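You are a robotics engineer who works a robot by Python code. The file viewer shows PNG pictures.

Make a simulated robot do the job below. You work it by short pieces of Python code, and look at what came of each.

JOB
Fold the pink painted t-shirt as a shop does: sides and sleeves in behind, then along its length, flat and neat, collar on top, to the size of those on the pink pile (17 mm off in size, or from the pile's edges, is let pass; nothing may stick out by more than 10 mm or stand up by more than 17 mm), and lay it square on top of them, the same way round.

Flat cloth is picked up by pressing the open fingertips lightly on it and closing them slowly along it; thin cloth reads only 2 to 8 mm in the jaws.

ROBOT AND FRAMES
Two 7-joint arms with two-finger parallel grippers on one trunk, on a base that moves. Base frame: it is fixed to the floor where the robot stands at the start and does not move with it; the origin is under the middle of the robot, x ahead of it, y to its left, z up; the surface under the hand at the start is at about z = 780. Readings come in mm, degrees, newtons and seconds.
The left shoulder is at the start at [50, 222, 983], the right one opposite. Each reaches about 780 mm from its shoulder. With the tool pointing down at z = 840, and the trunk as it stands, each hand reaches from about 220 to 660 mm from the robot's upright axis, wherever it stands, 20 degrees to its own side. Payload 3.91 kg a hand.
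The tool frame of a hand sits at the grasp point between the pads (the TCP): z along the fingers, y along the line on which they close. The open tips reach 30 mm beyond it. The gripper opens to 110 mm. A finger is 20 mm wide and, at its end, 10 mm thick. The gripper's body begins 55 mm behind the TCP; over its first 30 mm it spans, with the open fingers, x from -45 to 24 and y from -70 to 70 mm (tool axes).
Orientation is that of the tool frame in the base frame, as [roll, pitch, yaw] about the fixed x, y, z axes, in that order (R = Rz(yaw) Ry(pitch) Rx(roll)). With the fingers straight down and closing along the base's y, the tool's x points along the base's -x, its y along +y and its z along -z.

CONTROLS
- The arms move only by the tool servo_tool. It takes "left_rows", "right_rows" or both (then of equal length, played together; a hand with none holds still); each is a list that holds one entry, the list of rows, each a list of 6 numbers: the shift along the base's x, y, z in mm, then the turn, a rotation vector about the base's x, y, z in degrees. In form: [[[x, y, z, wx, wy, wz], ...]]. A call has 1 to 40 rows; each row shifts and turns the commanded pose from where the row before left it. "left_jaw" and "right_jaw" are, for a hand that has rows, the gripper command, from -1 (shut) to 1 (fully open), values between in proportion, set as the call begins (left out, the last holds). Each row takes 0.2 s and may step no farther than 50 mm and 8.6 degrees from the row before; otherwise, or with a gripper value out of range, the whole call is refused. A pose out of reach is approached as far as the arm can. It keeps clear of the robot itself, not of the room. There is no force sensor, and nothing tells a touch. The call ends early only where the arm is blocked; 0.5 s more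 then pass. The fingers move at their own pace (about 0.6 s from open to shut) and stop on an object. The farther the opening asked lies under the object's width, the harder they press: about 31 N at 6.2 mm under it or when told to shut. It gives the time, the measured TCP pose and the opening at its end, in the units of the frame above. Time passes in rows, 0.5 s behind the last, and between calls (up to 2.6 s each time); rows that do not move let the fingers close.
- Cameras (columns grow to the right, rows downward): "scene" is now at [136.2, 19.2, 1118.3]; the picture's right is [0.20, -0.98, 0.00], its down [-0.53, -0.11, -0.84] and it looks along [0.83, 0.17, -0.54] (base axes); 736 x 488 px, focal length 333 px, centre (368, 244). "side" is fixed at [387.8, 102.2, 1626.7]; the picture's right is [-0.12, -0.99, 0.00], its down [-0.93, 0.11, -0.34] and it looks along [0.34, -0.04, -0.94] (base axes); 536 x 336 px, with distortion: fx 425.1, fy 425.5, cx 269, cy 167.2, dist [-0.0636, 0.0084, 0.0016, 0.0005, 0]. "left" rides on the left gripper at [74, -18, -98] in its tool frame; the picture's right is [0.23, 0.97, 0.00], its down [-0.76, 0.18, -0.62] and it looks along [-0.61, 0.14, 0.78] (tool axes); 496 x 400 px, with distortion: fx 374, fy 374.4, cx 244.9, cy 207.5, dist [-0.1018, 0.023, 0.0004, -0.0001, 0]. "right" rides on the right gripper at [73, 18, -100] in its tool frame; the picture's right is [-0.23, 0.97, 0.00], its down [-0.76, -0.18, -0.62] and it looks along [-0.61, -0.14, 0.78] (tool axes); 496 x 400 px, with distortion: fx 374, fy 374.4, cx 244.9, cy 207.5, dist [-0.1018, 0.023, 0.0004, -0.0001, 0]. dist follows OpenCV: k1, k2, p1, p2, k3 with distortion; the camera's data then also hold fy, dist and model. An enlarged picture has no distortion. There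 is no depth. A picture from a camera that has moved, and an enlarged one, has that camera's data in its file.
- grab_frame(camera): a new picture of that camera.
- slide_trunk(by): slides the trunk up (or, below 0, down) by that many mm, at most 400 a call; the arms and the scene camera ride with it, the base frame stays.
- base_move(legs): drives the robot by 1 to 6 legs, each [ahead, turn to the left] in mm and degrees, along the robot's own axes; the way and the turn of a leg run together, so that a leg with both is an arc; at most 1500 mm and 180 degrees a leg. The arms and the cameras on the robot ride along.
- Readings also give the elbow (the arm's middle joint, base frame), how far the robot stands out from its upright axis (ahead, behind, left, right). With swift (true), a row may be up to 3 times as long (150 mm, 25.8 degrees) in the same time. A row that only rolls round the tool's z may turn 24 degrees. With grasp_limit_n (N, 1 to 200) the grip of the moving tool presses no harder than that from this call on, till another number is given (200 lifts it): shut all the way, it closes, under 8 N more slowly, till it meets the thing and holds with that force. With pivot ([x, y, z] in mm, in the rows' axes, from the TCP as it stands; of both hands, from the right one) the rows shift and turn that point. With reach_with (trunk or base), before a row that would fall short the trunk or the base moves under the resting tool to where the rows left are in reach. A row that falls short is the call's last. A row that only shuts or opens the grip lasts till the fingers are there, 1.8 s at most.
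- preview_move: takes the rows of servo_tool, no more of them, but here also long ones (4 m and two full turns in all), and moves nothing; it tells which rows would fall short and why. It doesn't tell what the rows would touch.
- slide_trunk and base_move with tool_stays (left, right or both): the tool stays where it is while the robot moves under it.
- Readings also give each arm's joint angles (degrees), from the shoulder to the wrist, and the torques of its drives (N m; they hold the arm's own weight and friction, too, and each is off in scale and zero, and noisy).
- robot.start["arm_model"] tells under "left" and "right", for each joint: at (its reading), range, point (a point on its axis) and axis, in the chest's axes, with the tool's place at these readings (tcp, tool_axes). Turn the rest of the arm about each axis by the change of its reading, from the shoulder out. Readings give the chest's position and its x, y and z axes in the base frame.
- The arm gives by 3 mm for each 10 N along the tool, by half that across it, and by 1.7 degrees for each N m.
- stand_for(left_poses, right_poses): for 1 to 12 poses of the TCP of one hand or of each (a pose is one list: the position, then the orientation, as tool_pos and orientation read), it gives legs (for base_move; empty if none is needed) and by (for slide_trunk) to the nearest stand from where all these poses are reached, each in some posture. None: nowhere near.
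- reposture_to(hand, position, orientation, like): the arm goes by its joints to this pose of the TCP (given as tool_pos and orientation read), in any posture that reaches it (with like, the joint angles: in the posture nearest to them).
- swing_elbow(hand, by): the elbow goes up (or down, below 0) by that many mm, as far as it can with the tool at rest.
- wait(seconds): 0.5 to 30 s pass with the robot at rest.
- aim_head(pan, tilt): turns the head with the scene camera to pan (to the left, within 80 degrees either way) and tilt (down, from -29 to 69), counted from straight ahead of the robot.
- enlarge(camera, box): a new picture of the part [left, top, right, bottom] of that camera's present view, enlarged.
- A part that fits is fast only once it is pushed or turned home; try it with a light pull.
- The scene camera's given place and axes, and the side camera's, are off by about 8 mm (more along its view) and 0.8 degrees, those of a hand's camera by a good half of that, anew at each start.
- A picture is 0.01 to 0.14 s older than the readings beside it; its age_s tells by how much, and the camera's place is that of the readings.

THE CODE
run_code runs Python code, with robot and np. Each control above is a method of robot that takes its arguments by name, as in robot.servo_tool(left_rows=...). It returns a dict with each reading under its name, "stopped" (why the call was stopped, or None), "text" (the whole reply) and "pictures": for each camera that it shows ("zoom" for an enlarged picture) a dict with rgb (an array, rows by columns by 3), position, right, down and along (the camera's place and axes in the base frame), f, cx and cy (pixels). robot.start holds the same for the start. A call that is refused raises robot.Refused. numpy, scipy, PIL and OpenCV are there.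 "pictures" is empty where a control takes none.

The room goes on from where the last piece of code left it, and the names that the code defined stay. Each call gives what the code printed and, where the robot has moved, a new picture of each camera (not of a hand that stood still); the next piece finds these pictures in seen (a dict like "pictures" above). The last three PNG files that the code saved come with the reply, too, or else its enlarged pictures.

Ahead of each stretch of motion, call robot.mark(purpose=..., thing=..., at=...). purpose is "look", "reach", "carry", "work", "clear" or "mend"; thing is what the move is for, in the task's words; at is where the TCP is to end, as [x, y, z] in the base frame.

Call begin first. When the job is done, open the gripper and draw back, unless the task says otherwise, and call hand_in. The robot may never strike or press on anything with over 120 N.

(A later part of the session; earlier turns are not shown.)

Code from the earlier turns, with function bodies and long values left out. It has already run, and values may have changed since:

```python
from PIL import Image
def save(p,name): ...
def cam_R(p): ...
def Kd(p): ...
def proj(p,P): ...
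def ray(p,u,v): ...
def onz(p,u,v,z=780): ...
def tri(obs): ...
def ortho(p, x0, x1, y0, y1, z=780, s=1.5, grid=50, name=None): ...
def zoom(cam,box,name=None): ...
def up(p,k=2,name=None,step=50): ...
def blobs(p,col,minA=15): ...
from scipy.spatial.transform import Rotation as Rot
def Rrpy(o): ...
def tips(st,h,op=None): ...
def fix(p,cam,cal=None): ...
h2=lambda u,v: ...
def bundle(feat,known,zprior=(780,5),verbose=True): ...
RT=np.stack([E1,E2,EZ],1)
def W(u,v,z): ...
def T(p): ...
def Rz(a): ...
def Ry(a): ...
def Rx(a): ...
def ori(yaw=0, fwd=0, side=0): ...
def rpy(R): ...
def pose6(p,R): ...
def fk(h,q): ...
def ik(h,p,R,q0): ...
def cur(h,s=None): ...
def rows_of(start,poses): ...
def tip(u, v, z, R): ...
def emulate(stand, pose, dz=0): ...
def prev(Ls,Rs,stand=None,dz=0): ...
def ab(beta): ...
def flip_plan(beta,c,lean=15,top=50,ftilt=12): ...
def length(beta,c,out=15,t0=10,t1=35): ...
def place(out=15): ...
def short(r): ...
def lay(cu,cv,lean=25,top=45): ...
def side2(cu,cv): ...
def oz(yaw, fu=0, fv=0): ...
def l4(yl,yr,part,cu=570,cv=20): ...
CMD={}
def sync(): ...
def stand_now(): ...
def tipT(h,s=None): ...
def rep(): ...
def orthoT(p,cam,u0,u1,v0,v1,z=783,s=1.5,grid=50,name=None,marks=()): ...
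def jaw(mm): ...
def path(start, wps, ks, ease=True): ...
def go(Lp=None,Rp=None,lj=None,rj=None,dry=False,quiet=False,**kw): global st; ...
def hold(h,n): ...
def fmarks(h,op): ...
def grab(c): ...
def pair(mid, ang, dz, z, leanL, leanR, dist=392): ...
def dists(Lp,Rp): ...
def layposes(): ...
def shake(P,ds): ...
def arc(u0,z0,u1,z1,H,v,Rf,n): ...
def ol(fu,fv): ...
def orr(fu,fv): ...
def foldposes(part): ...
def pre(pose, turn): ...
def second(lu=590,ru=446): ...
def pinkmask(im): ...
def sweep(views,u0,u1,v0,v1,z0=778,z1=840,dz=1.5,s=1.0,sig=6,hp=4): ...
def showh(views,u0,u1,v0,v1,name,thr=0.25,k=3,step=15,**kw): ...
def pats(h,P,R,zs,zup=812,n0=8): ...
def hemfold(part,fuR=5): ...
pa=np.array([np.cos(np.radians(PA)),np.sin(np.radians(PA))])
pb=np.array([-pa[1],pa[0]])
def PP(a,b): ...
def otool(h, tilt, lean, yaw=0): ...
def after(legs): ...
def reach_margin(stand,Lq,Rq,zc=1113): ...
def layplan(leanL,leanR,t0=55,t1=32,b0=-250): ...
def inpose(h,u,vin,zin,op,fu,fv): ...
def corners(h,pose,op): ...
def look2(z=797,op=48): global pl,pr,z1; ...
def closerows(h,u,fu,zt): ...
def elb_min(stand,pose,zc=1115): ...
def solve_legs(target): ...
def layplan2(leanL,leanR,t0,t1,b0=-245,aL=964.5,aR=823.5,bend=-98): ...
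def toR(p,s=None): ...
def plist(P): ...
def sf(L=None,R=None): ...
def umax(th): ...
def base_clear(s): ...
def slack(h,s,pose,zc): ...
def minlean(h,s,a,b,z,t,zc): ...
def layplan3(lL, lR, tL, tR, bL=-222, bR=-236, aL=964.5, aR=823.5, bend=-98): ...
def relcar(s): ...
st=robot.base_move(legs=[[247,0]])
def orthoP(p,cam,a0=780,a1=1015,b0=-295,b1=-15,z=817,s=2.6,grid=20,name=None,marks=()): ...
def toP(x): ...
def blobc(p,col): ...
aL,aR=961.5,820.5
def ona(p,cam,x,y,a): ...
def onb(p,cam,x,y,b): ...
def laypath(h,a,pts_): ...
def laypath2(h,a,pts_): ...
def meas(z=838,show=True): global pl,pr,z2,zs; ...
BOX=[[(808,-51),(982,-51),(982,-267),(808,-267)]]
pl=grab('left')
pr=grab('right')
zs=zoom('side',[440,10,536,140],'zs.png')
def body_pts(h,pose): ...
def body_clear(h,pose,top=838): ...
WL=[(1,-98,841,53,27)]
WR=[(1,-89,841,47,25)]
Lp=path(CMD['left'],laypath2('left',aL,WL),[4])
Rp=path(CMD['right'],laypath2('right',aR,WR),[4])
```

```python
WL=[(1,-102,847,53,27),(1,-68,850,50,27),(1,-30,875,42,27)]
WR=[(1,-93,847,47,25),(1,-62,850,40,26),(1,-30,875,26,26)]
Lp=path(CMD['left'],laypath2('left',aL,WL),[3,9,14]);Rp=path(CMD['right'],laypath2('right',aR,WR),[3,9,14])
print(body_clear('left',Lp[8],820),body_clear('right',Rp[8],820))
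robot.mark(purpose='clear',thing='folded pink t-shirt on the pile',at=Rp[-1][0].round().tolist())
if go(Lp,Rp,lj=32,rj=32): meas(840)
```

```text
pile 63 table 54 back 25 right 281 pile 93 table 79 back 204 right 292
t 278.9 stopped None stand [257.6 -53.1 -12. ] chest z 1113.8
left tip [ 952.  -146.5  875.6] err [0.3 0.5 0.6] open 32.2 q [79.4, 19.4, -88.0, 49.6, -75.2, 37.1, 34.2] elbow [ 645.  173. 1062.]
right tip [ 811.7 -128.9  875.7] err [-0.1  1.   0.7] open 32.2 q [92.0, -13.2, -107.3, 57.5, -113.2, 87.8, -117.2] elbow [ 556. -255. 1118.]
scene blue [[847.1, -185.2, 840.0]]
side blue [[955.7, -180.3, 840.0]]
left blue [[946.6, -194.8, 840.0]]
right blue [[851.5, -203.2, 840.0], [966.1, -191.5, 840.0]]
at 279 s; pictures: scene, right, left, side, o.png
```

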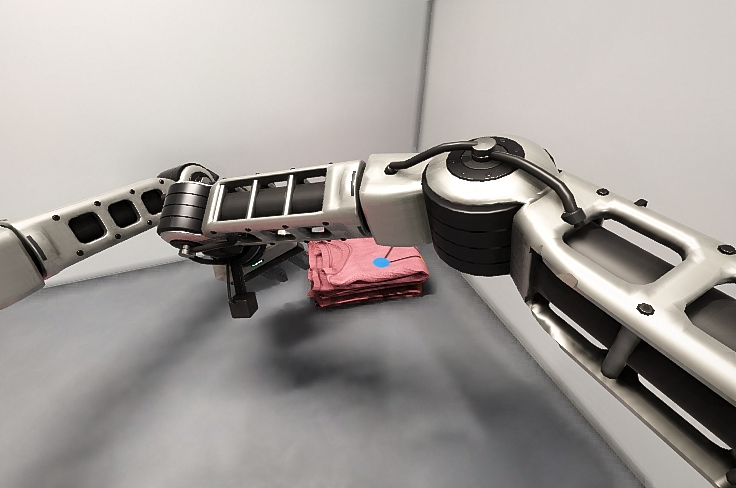

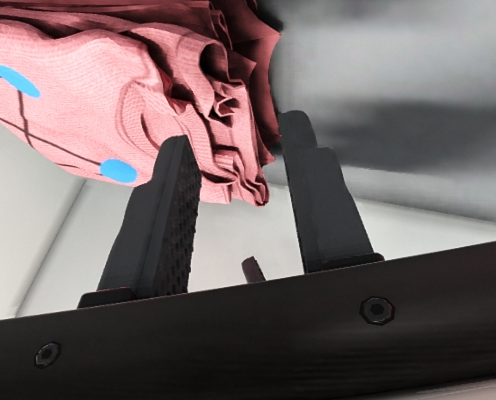

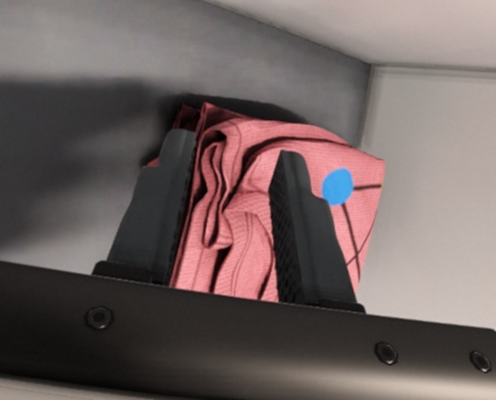

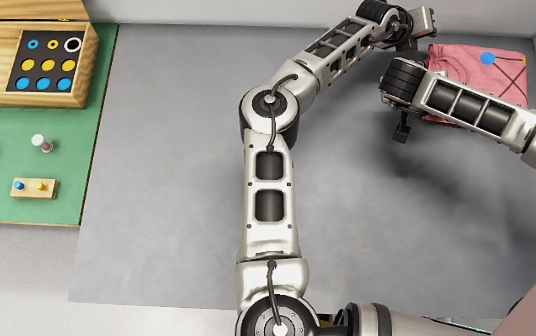

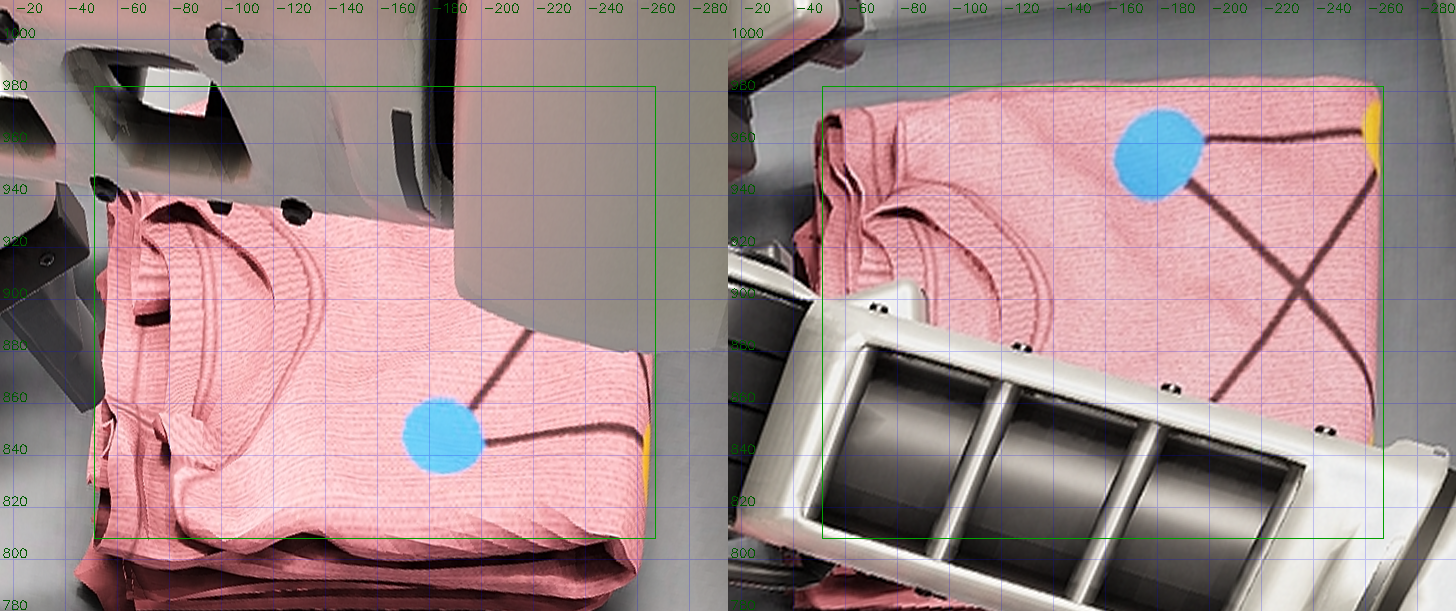

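```python
zr=zoom('right',[40,0,320,225],'zr.png');zl=zoom('left',[150,85,400,290],'zl.png');z2=zoom('scene',[296,232,396,312],'z2.png')
```

```text
at 279 s; pictures: zr.png, zl.png, z2.png
```

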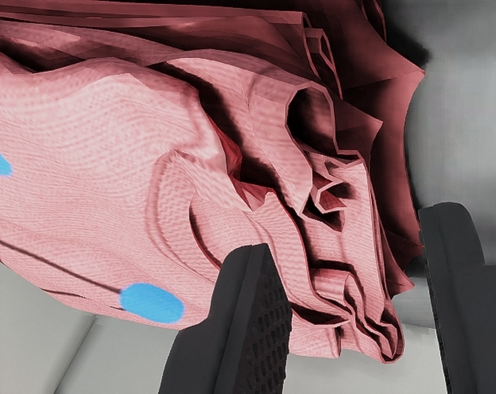

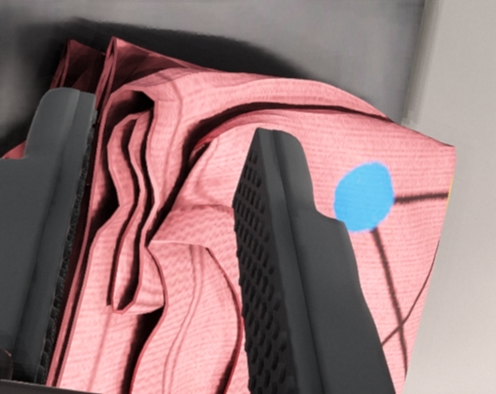

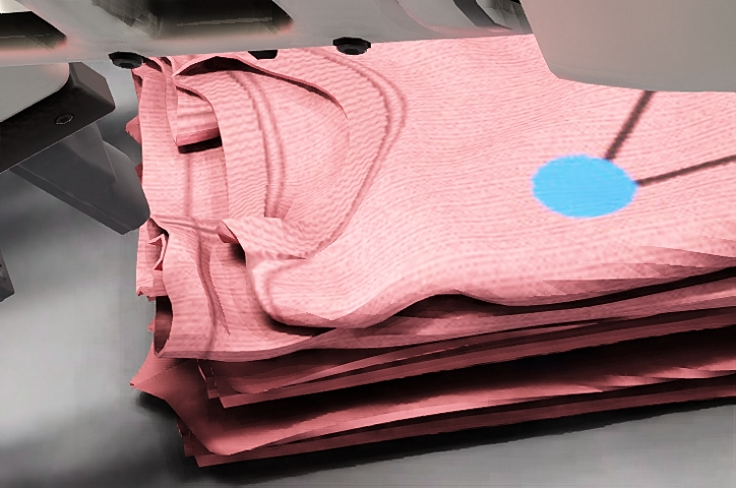

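```python
def pinpose(h,a,bpin,zpin,op,t,l):
    # pad edge of the +b finger at (a,bpin,zpin), measured at its lower (near) corner
    R=otool(h,t,l);y=T(R[:,1]);y=y*np.sign(y[:2]@pb);x=T(R[:,0]);x=x*np.sign(x[:2]@pa)
    c=np.array([*PP(a,bpin),zpin])-y*op/2+x*7*np.sign(l)
    return tip(*c,R)
def padsP(h,pose,op):
    p,R=pose;t=p+R[:,2]*30;y=R[:,1]*np.sign(T(R[:,1])[:2]@pb);x=R[:,0]*np.sign(T(R[:,0])[:2]@pa)
    return [toP(t+y*s*op/2-x*7).round(1) for s in(1,-1)]
for dz in (0,-70):
  for ll,lr in[(26,20),(30,22),(33,25),(36,28)]:
    Lq=[pinpose('left',956,-60,845,52,10,ll),pinpose('left',956,-60,823,52,10,ll),pinpose('left',956,-60,823,28,16,ll)]
    Rq=[pinpose('right',826,-60,845,52,10,lr),pinpose('right',826,-60,823,52,10,lr),pinpose('right',826,-60,823,28,16,lr)]
    print(dz,ll,lr,reach_margin(stand_now(),Lq,Rq,1113+dz),short(prev(Lq,Rq,stand_now(),dz))[:200])
print(padsP('left',Lq[1],52),padsP('left',Lq[2],28))
```

```text
0 26 20 [[592, 595, 583], [508, 511, 525]] left hand would fall short: row 1, 2 (row 1: the arm would meet the other arm; short by 12.0 mm and 5.0 degrees | right hand would fall short: row 3 (row 3: the arm would meet the other arm; short by 
0 30 22 [[581, 584, 572], [501, 504, 519]] left hand would fall short: row 1, 2 (row 1: the arm would meet the other arm; short by 10.0 mm and 4.0 degrees | right hand would fall short: row 3 (row 3: the arm would meet the other arm; short by 
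0 33 25 [[573, 576, 564], [492, 495, 510]] left hand would fall short: row 1, 2 (row 1: the arm would meet the other arm; short by 8.0 mm and 3.0 degrees | right hand would fall short: row 3 (row 3: the arm would meet the other arm; short by 1
0 36 28 [[566, 569, 557], [483, 486, 501]] left hand would fall short: row 2 (row 2: the arm would meet the other arm; short by 14.0 mm and 0.0 degrees
-70 26 20 [[588, 588, 576], [505, 505, 519]] left hand would fall short: row 1, 2 (row 1: the arm would meet the other arm; short by 14.0 mm and 5.0 degrees | right hand would fall short: row 3 (row 3: the arm would meet the other arm; short by 
-70 30 22 [[576, 577, 564], [498, 498, 512]] left hand would fall short: row 1, 2 (row 1: the arm would meet the other arm; short by 11.0 mm and 4.0 degrees | right hand would fall short: row 3 (row 3: the arm would meet the other arm; short by 
-70 33 25 [[567, 568, 556], [488, 488, 502]] left hand would fall short: row 1, 2 (row 1: the arm would meet the other arm; short by 8.0 mm and 3.0 degrees | right hand would fall short: row 3 (row 3: the arm would meet the other arm; short by 1
-70 36 28 [[559, 560, 548], [478, 478, 492]] left hand would fall short: row 2 (row 2: the arm would meet the other arm; short by 12.0 mm and 0.0 degrees
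[array([956., -60., 823.]), array([ 956. , -111.2,  832. ])] [array([956., -60., 823.]), array([956. , -86.9, 830.7])]
at 279 s; pictures: scene, side
```

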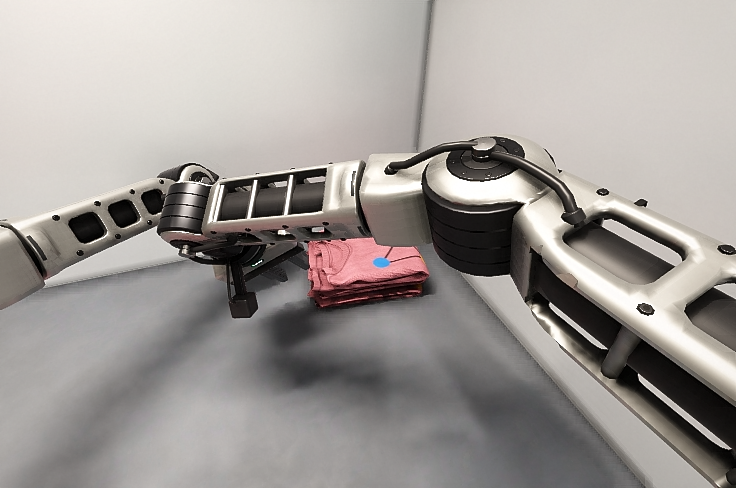

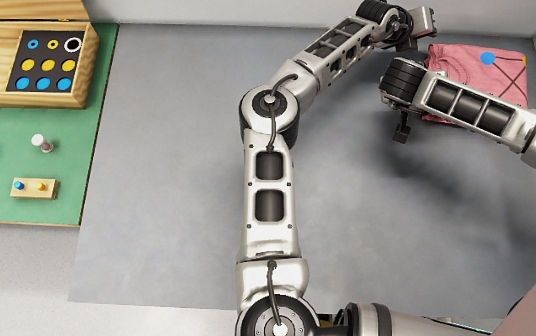

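```python
for ll,lr,al,ar in[(32,32,957,824),(33,35,957,824),(32,30,957,822),(30,30,955,822)]:
    Lq=[pinpose('left',al,-60,850,54,14,ll),pinpose('left',al,-60,823,54,10,ll),pinpose('left',al,-60,823,28,16,ll)]
    Rq=[pinpose('right',ar,-60,850,54,14,lr),pinpose('right',ar,-60,823,54,10,lr),pinpose('right',ar,-60,823,28,16,lr)]
    print(ll,lr,reach_margin(stand_now(),Lq,Rq,1113),short(prev(Lq,Rq))[:200],[elb_min(stand_now(),p)[0] for p in Rq],body_clear('left',Lq[1],845),'|',body_clear('right',Rq[1],845))
```

```text
32 32 [[570, 580, 568], [474, 473, 488]] OK [-365, -374, -344] pile 28 table 86 back 49 right 204 | pile 55 table 85 back 212 right 219
33 35 [[568, 577, 565], [465, 465, 480]] OK [-370, -378, -349] pile 26 table 84 back 52 right 204 | pile 55 table 78 back 218 right 220
32 30 [[570, 580, 568], [478, 476, 492]] OK [-362, -371, -341] pile 28 table 86 back 49 right 204 | pile 56 table 90 back 211 right 219
30 30 [[574, 583, 571], [478, 476, 492]] OK [-362, -371, -341] pile 30 table 88 back 46 right 204 | pile 56 table 90 back 211 right 219
at 279 s; pictures: scene, side
```

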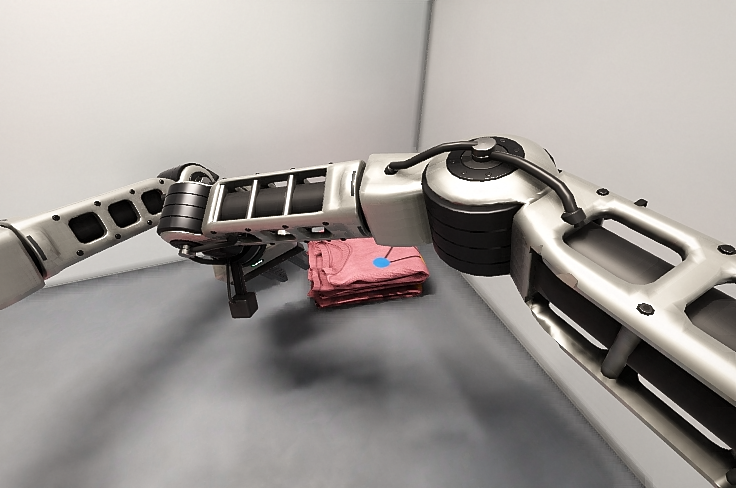

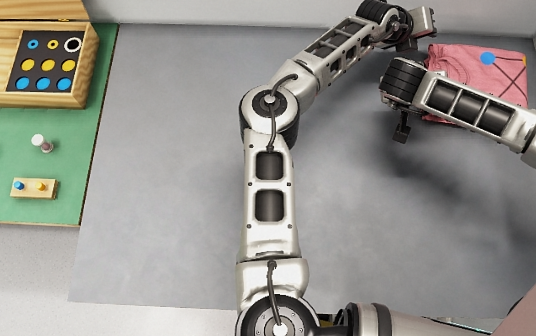

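```python
OP=54
Lh=pinpose('left',956,-61,855,OP,12,32);Rh=pinpose('right',823,-61,855,OP,12,30)
Lp=path(CMD['left'],[pinpose('left',956,-45,868,OP,22,31),Lh],[6,10]);Rp=path(CMD['right'],[pinpose('right',823,-45,868,OP,18,29),Rh],[6,10])
robot.mark(purpose='reach',thing='shoulders of the folded pink t-shirt',at=Rp[-1][0].round().tolist())
go(Lp,Rp,lj=OP,rj=OP)
def look3(z=838,op=54,marks=True):
    global pl,pr,z2,zs
    pl=grab('left');pr=grab('right');z2=zoom('scene',[290,195,460,315]);zs=zoom('side',[400,10,536,140])
    mk=BOX+([q[:2] for h in('left','right') for q in padsP(h,CMD[h],op)] if marks else [])
    a=orthoP(pl,'left',870,1000,-200,-25,z=z,s=4,marks=mk);b=orthoP(pr,'right',790,920,-200,-25,z=z,s=4,marks=mk)
    Image.fromarray(np.concatenate([a,b],1)).save('h.png')
    Image.fromarray(np.concatenate([orthoP(z2,'scene',z=z,marks=mk),orthoP(zs,'side',z=z,marks=mk)],1)).save('o.png')
look3()
```

```text
t 281.3 stopped None stand [257.6 -53.1 -12. ] chest z 1113.8
left tip [ 944.2 -202.9  864.7] err [0.2 0.4 0.6] open 54.2 q [87.6, -5.2, -106.4, 31.6, -93.5, 49.1, 51.6] elbow [ 631.   47. 1096.]
right tip [ 812.1 -186.9  864.5] err [-0.3  0.3  0.3] open 54.2 q [92.4, 7.6, -105.7, 79.6, -118.3, 75.5, -108.7] elbow [ 546. -362. 1121.]
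at 281 s; pictures: scene, right, left, side, h.png, o.png
```

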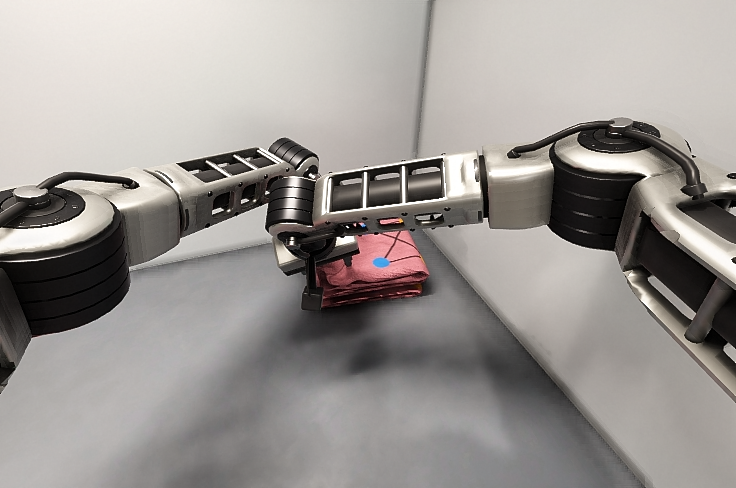

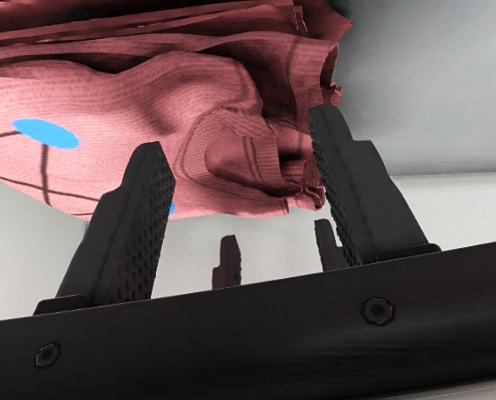

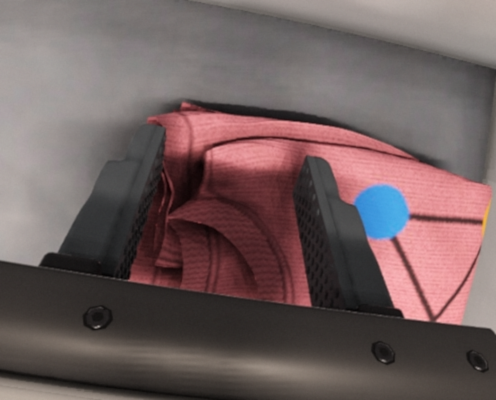

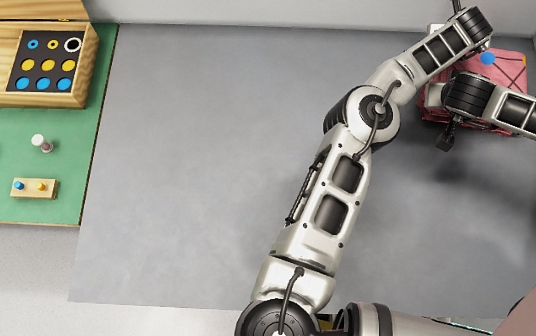

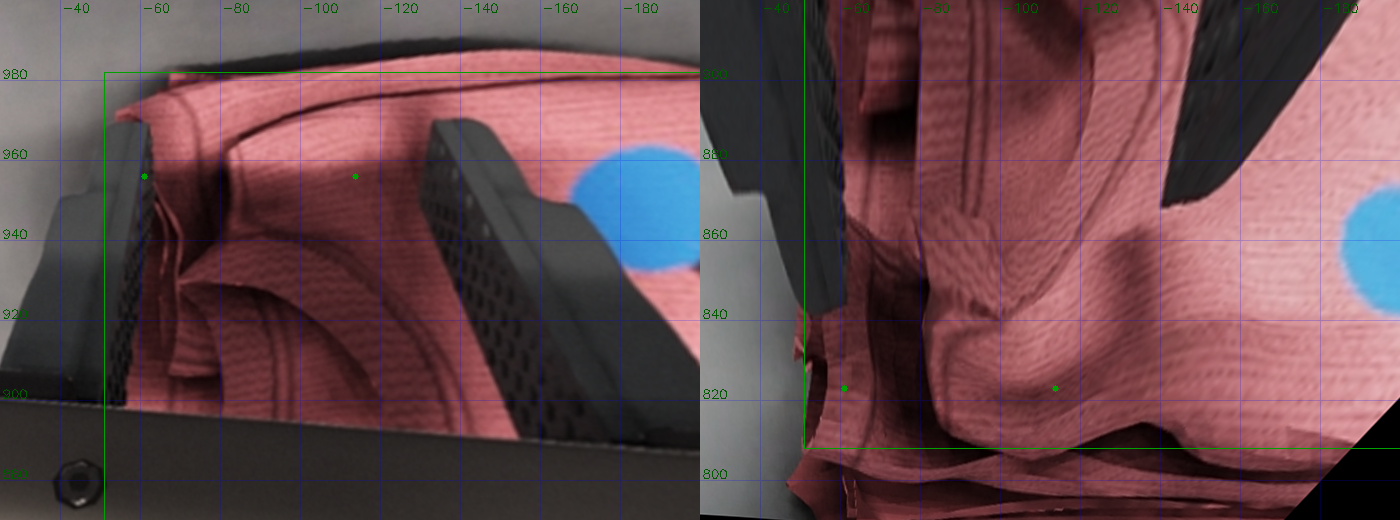

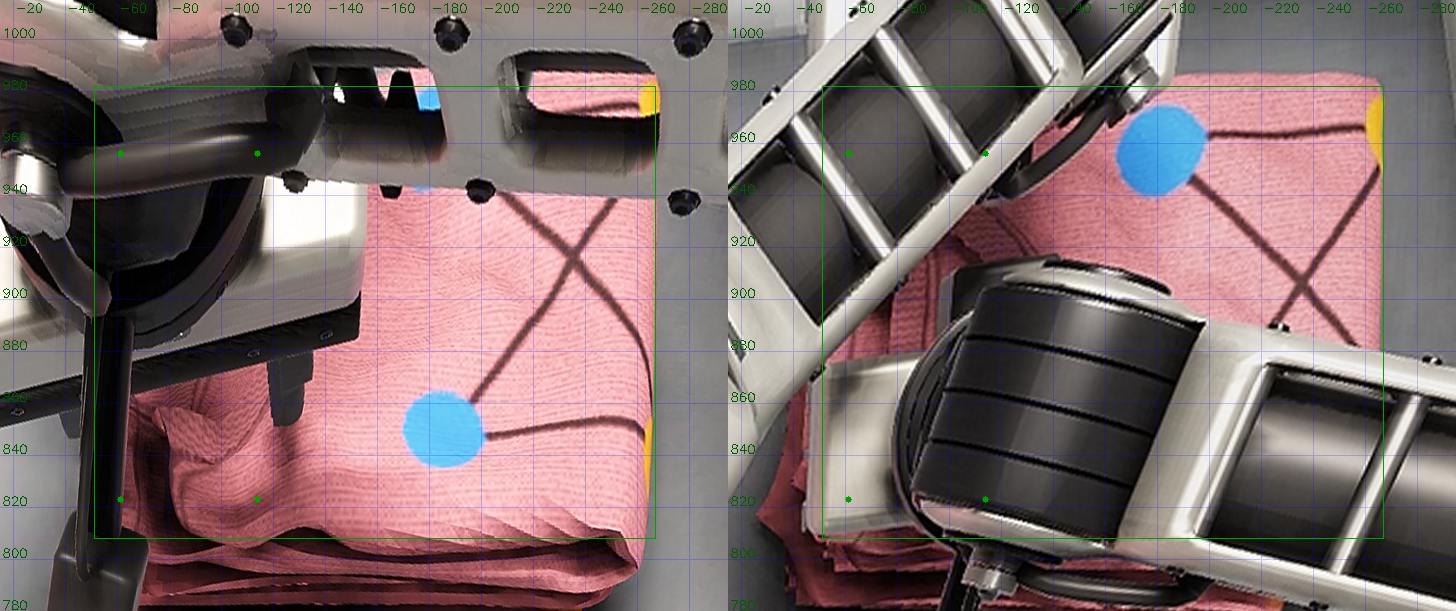

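```python
Lh=pinpose('left',955,-62,823,OP,9.5,32);Rh=pinpose('right',824,-61,823,OP,9.5,30)
print(padsP('left',Lh,OP))
Lp=path(CMD['left'],[Lh],[8]);Rp=path(CMD['right'],[Rh],[8])
robot.mark(purpose='reach',thing='shoulders of the folded pink t-shirt',at=Rp[-1][0].round().tolist())
go(Lp,Rp)
look3(833)
```

```text
[array([955., -62., 823.]), array([ 955. , -115.3,  831.9])]
t 284.2 stopped None stand [257.6 -53.1 -12. ] chest z 1113.9
left tip [ 944.2 -203.9  835.4] err [1.  0.4 4.2] open 54.2 q [83.5, -10.1, -107.6, 23.1, -94.5, 47.9, 48.6] elbow [ 618.   25. 1075.]
right tip [ 812.8 -187.1  831.6] err [-0.5  0.4  0.7] open 54.2 q [88.8, 8.3, -106.8, 78.4, -120.5, 70.8, -107.3] elbow [ 544. -366. 1102.]
at 284 s; pictures: scene, right, left, side, h.png, o.png
```

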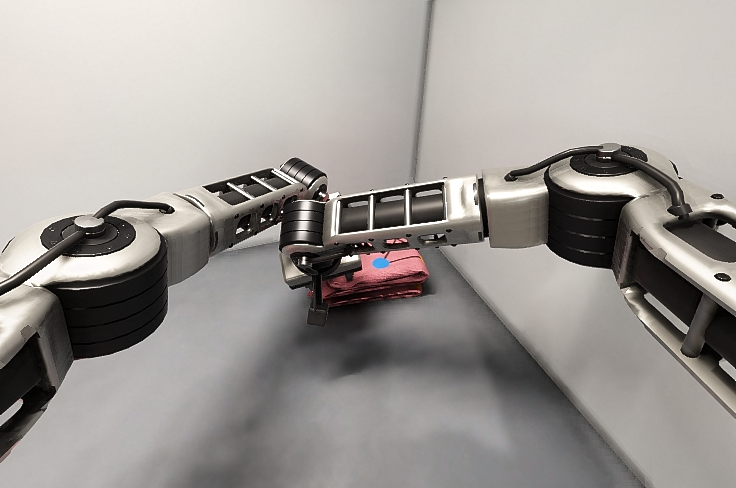

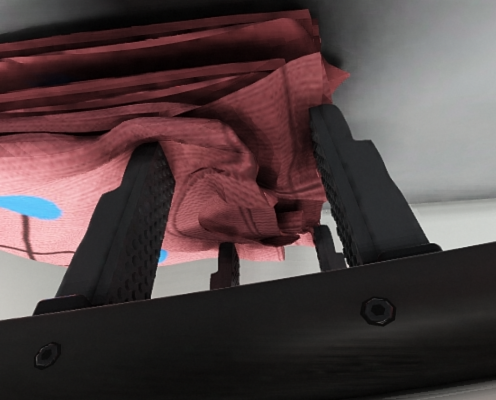

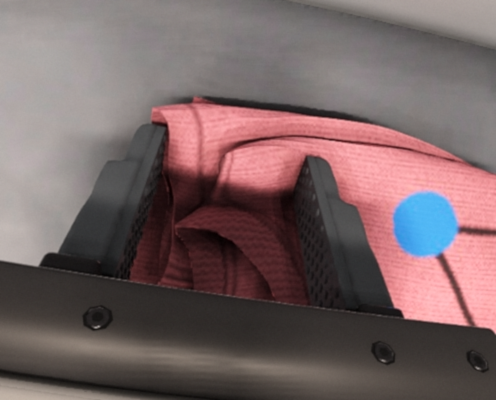

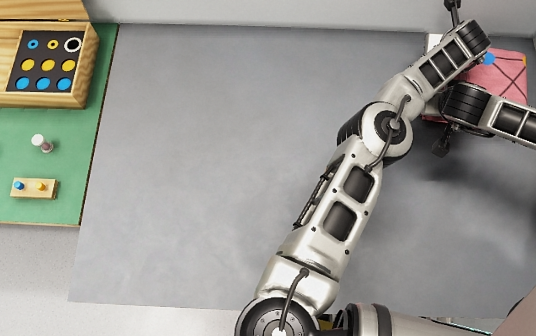

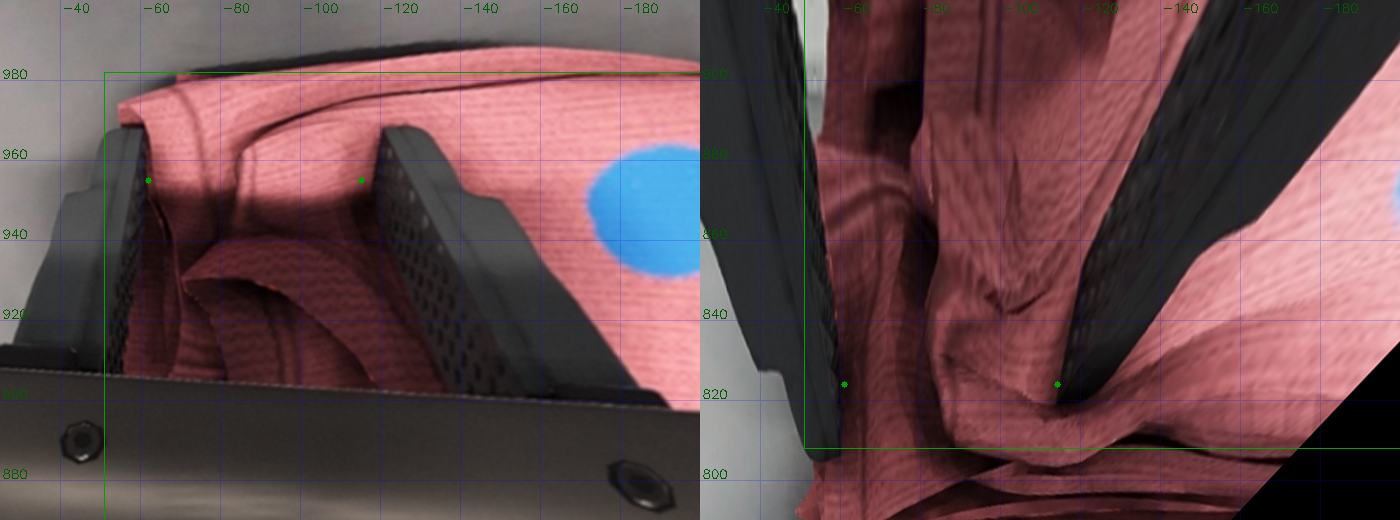

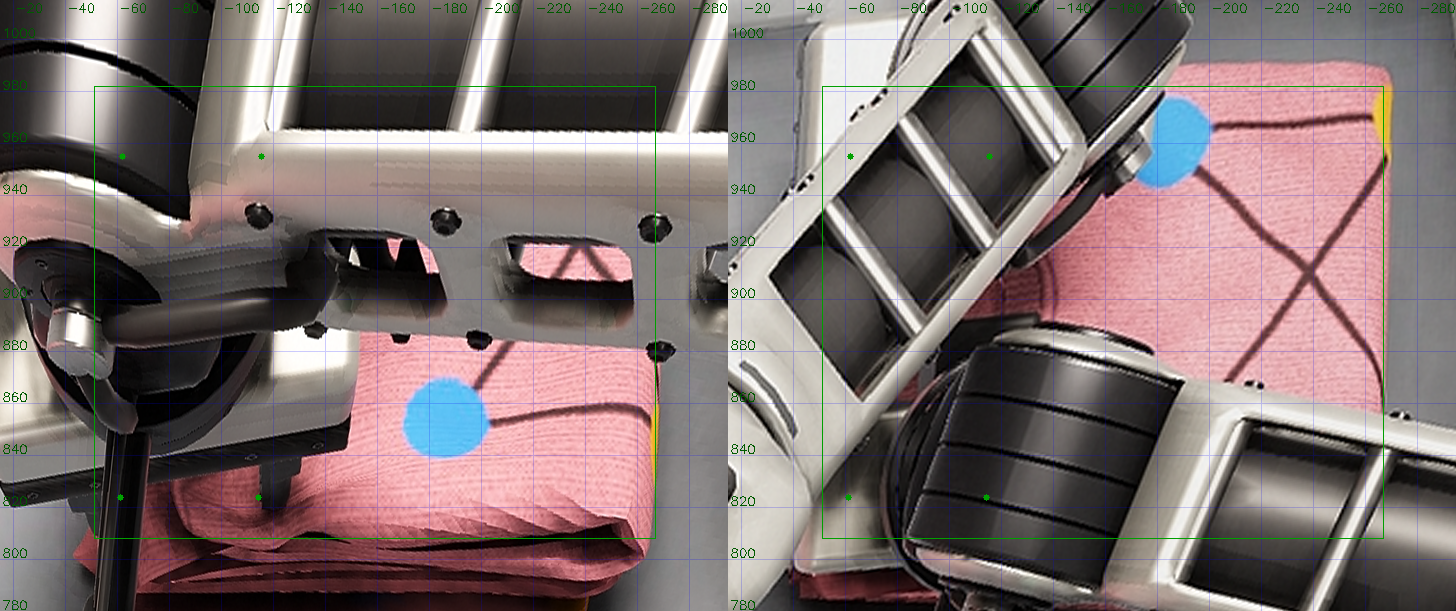

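```python
print(st['left_joint torques'],st['right_joint torques'])
print('L ori err',Rot.from_matrix(RT.T@cur('left')[1]@CMD['left'][1].T@RT).as_rotvec(degrees=True).round(2))
print('R ori err',Rot.from_matrix(RT.T@cur('right')[1]@CMD['right'][1].T@RT).as_rotvec(degrees=True).round(2))
print(padsP('left',cur('left'),54),padsP('right',cur('right'),54))
zr=zoom('right',[190,180,360,300],'zr.png');zl=zoom('left',[130,80,380,270],'zl.png')
```

```text
[12.82, -1.45, 1.68, -1.95, 0.3, -0.36, 0.03] [11.47, -0.44, 4.74, -0.7, -0.35, 0.02, 0.01]
L ori err [ 0.3 -0.3 -0.1]
R ori err [0.12 0.04 0.02]
[array([956.1, -61.3, 827.4]), array([ 956. , -114.6,  836. ])] [array([823.4, -60.6, 823.7]), array([ 823.5, -113.9,  832.5])]
at 284 s; pictures: zr.png, zl.png
```

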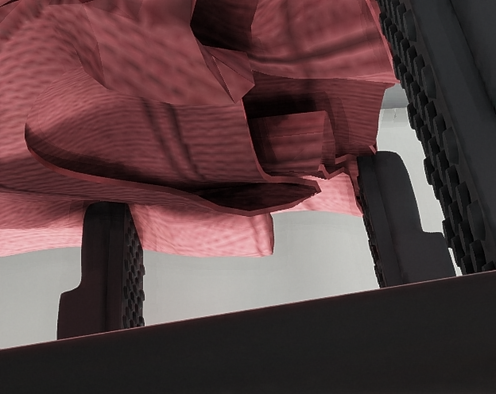

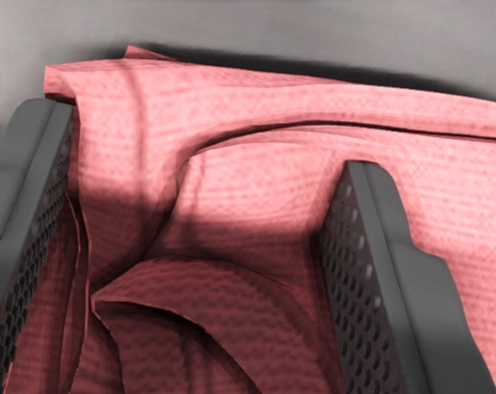

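```python
def prow(h,a0,da,b0,db,z,l,n=8):
    out=[]
    for i in range(1,n+1):
        f=min((i+0.3)/n,1);op=54-22*f;t=np.degrees(np.arcsin(8.9/op))
        out.append(pinpose(h,a0+da*f,b0+db*f,z,op,t,l))
    return out
Lp=prow('left',955,3,-62,-6,825.5,32);Rp=prow('right',824,-2,-61,-6,822.3,30)
robot.mark(purpose='work',thing='collar half of the pink t-shirt',at=Rp[-1][0].round().tolist())
go(Lp,Rp,lj=32,rj=32,grasp_limit_n=7.9)
look3(835,32)
for nm,p in(('scene',z2),('side',zs),('left',pl),('right',pr)):
    print(nm,'blue',[toP(onz(fix(p,nm),*c,840)).round(1).tolist() for c in blobc(p,'b')])
```

```text
t 286.5 stopped None stand [257.6 -53.1 -12. ] chest z 1113.9
left tip [ 946.7 -199.1  835.7] err [ 0.  -0.1  2.2] open 31.0 q [84.0, -3.4, -105.7, 31.7, -93.6, 43.5, 51.5] elbow [ 631.   57. 1077.]
right tip [ 811.6 -180.5  831.3] err [-0.6  1.1  1.1] open 30.4 q [89.2, 3.3, -108.9, 75.2, -120.8, 75.3, -107.9] elbow [ 551. -341. 1103.]
scene blue [[846.5, -181.8, 840.0]]
side blue [[957.7, -175.5, 840.0], [853.9, -184.9, 840.0]]
left blue [[949.3, -182.5, 840.0]]
right blue [[864.0, -204.6, 840.0]]
at 286 s; pictures: scene, right, left, side, h.png, o.png
```

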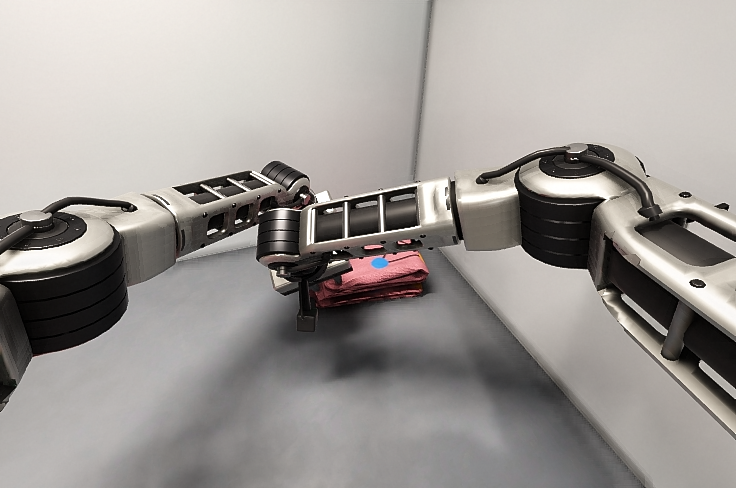

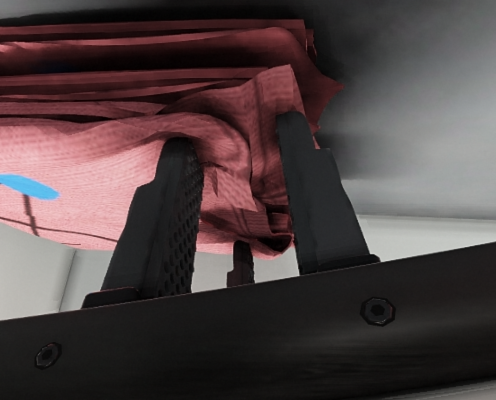

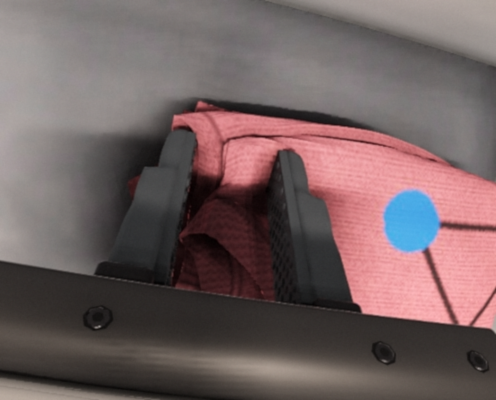

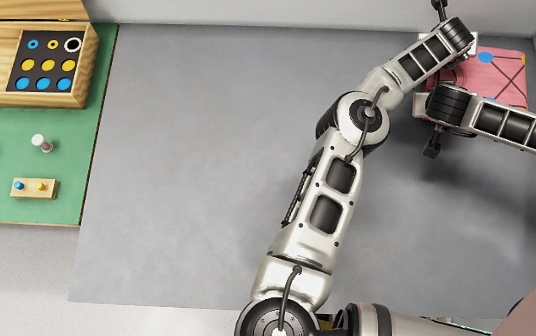

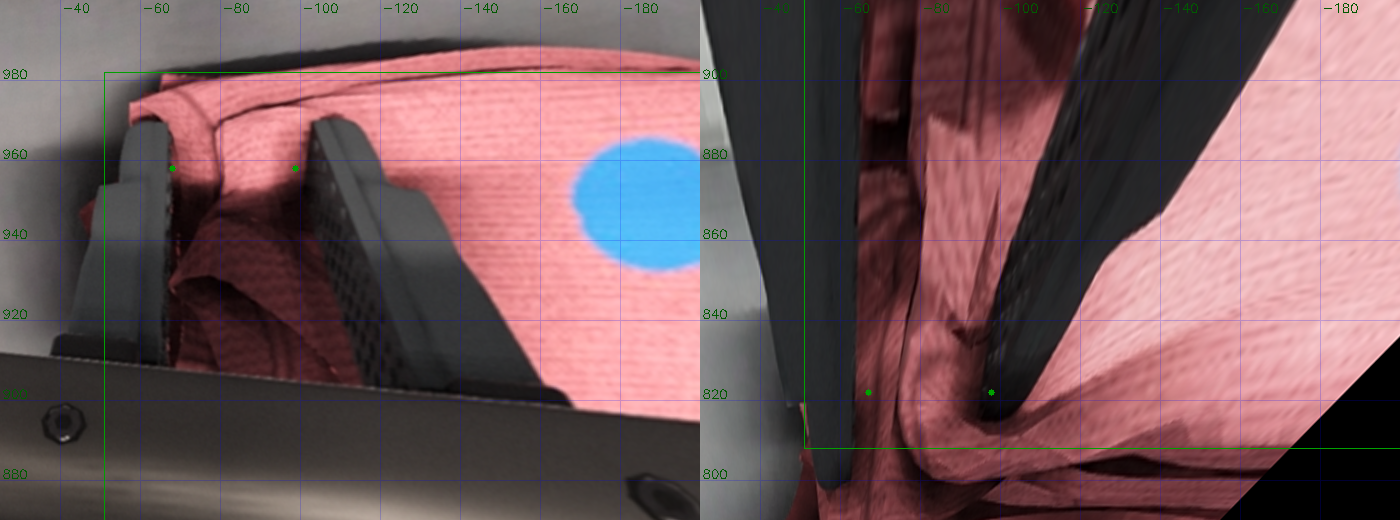

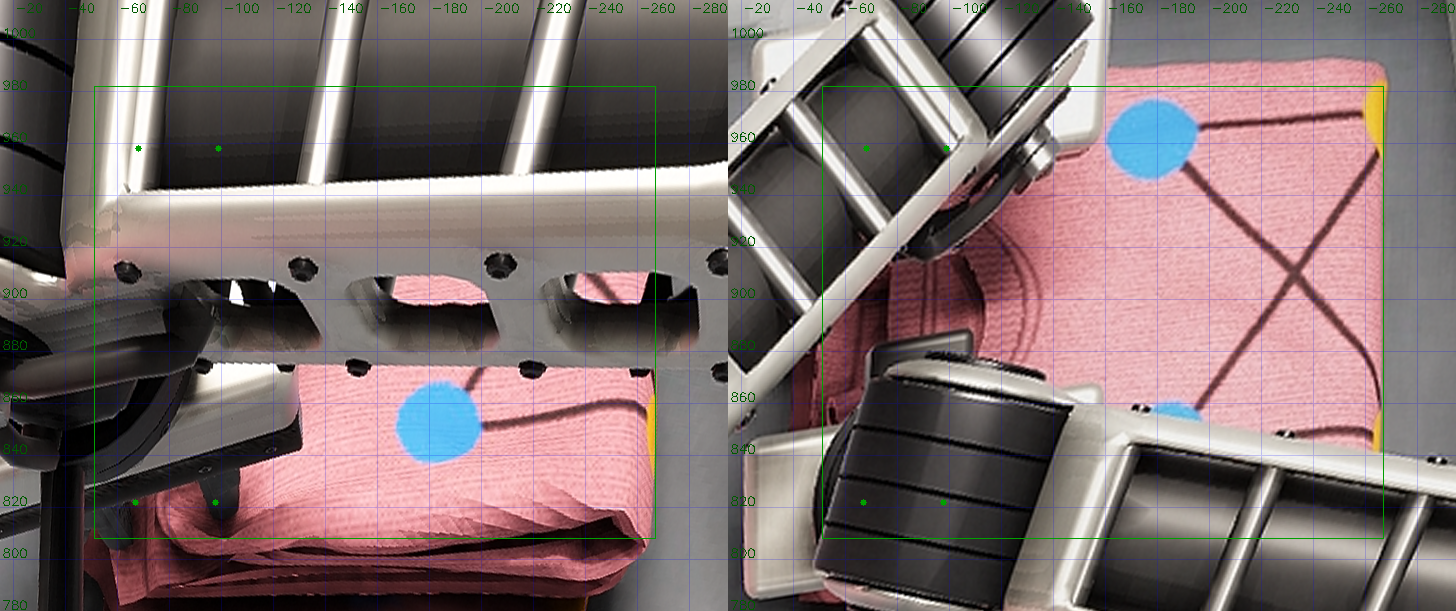

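```python
zr=zoom('right',[130,60,340,290],'zr.png');zl=zoom('left',[130,90,370,300],'zl.png');z3=zoom('scene',[300,262,380,315],'z3.png')
print(padsP('left',cur('left'),31),padsP('right',cur('right'),30.4))
```

```text
[array([958. , -68.4, 827.9]), array([958. , -98.2, 836.3])] [array([821.5, -66.6, 823.7]), array([821.5, -95.8, 832. ])]
at 286 s; pictures: zr.png, zl.png, z3.png
```

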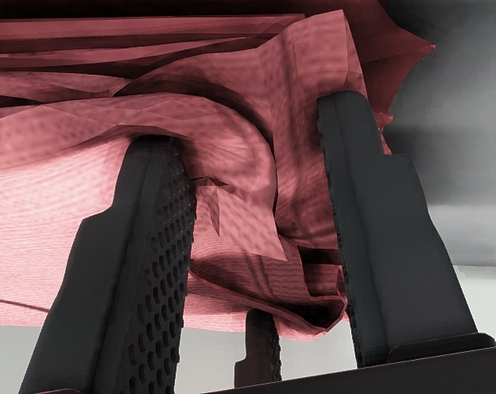

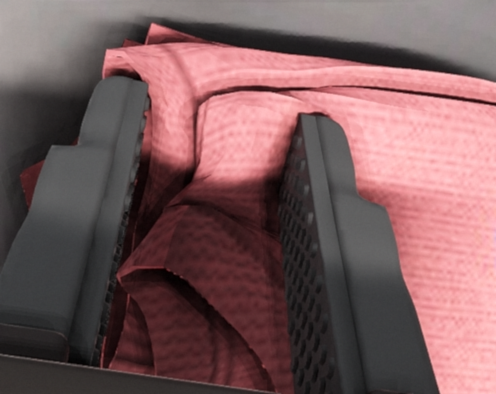

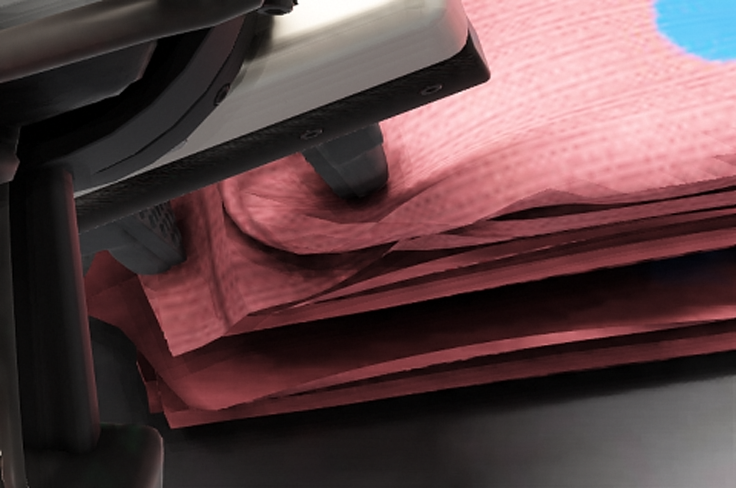

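```python
t=np.degrees(np.arcsin(8.9/32))
Lp=path(CMD['left'],[pinpose('left',956,-67,840,32,t,32),pinpose('left',953,-75,840,32,t,32),pinpose('left',953,-76,827,32,t,32)],[3,6,10])
robot.mark(purpose='reach',thing='far shoulder of the folded pink t-shirt',at=Lp[-1][0].round().tolist())
go(Lp,None)
zr=zoom('right',[190,190,320,300],'zr.png');zl=zoom('left',[130,90,370,300],'zl.png')
print(padsP('left',cur('left'),31))
```

```text
t 288.7 stopped None stand [257.6 -53.1 -12. ] chest z 1113.9
left tip [ 941.6 -205.8  837.5] err [0.8 0.6 2.4] open 31.6 q [84.5, -3.4, -106.4, 33.7, -94.8, 43.5, 54.1] elbow [ 632.   57. 1080.]
right tip [ 811.5 -181.3  830.6] err [-0.6  0.5  0.4] open 31.9 q [89.2, 3.1, -109.0, 74.9, -120.8, 75.7, -107.8] elbow [ 551. -340. 1103.]
[array([953.8, -75.6, 829.7]), array([ 953.7, -105.5,  838.1])]
at 289 s; pictures: scene, left, side, zr.png, zl.png
```

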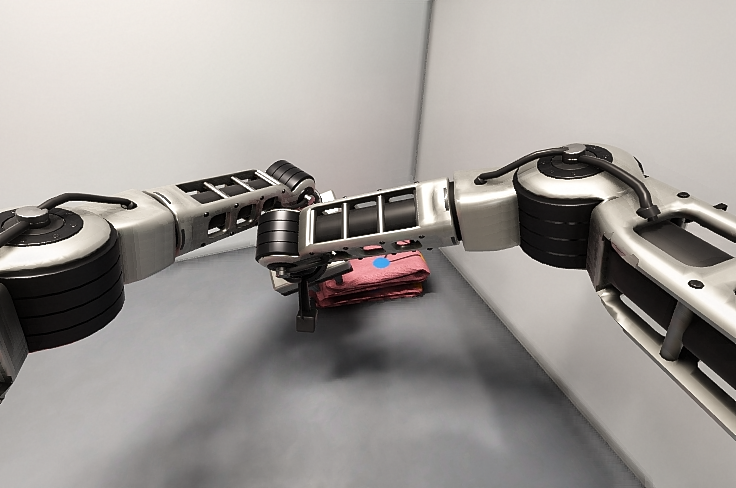

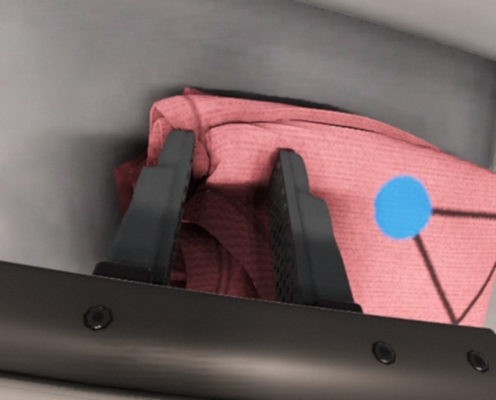

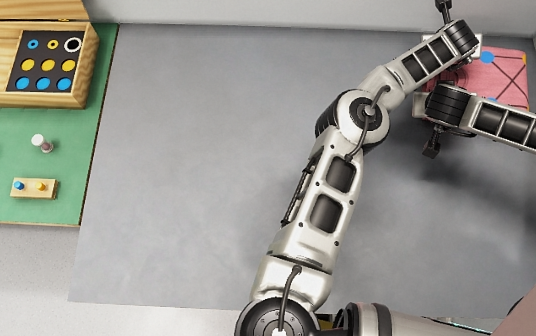

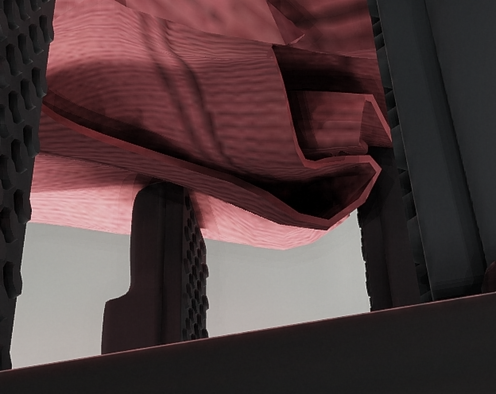

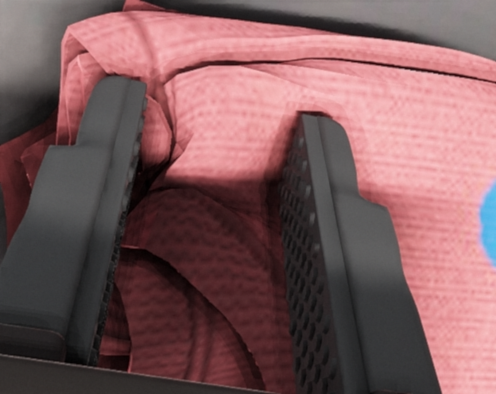

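```python
def inposeP(h,a,bin_,zin,op,t,l):
    R=otool(h,t,l);y=T(R[:,1]);y=y*np.sign(y[:2]@pb);x=T(R[:,0]);x=x*np.sign(x[:2]@pa)
    return tip(*(np.array([*PP(a,bin_),zin])+y*op/2+x*7*np.sign(l)),R)
def crow(h,a,b0,db,z,l,n=12):
    out=[]
    for i in range(1,n+1):
        op=max(31.7-2.8*(i+0.5),6);f=(31.7-op)/25.7
        out.append(inposeP(h,a,b0+db*f,z,op,16+6*f,l))
    return out
Lp=crow('left',953.5,-106,5,837.3,32);Rp=crow('right',822,-97.5,2,831.5,30)
robot.mark(purpose='work',thing='shoulders of the folded pink t-shirt',at=Rp[-1][0].round().tolist())
go(Lp,Rp,lj=0,rj=0,grasp_limit_n=7.9)
zr=zoom('right',[130,60,340,290],'zr.png');zl=zoom('left',[130,90,370,300],'zl.png');z3=zoom('scene',[300,262,380,315],'z3.png')
```

```text
t 291.4 stopped None stand [257.6 -53.1 -12. ] chest z 1113.8
left tip [ 940.6 -213.2  840.4] err [ 0.2 -0.1  0.8] open 5.3 q [83.8, -0.6, -104.0, 36.7, -93.3, 39.7, 54.6] elbow [ 636.   71. 1077.]
right tip [ 811.2 -191.   833.6] err [ 0.3  0.6 -0.1] open 5.0 q [90.0, 0.9, -111.0, 73.1, -120.8, 79.1, -109.7] elbow [ 553. -329. 1106.]
at 291 s; pictures: scene, right, left, side, zr.png, zl.png, z3.png
```

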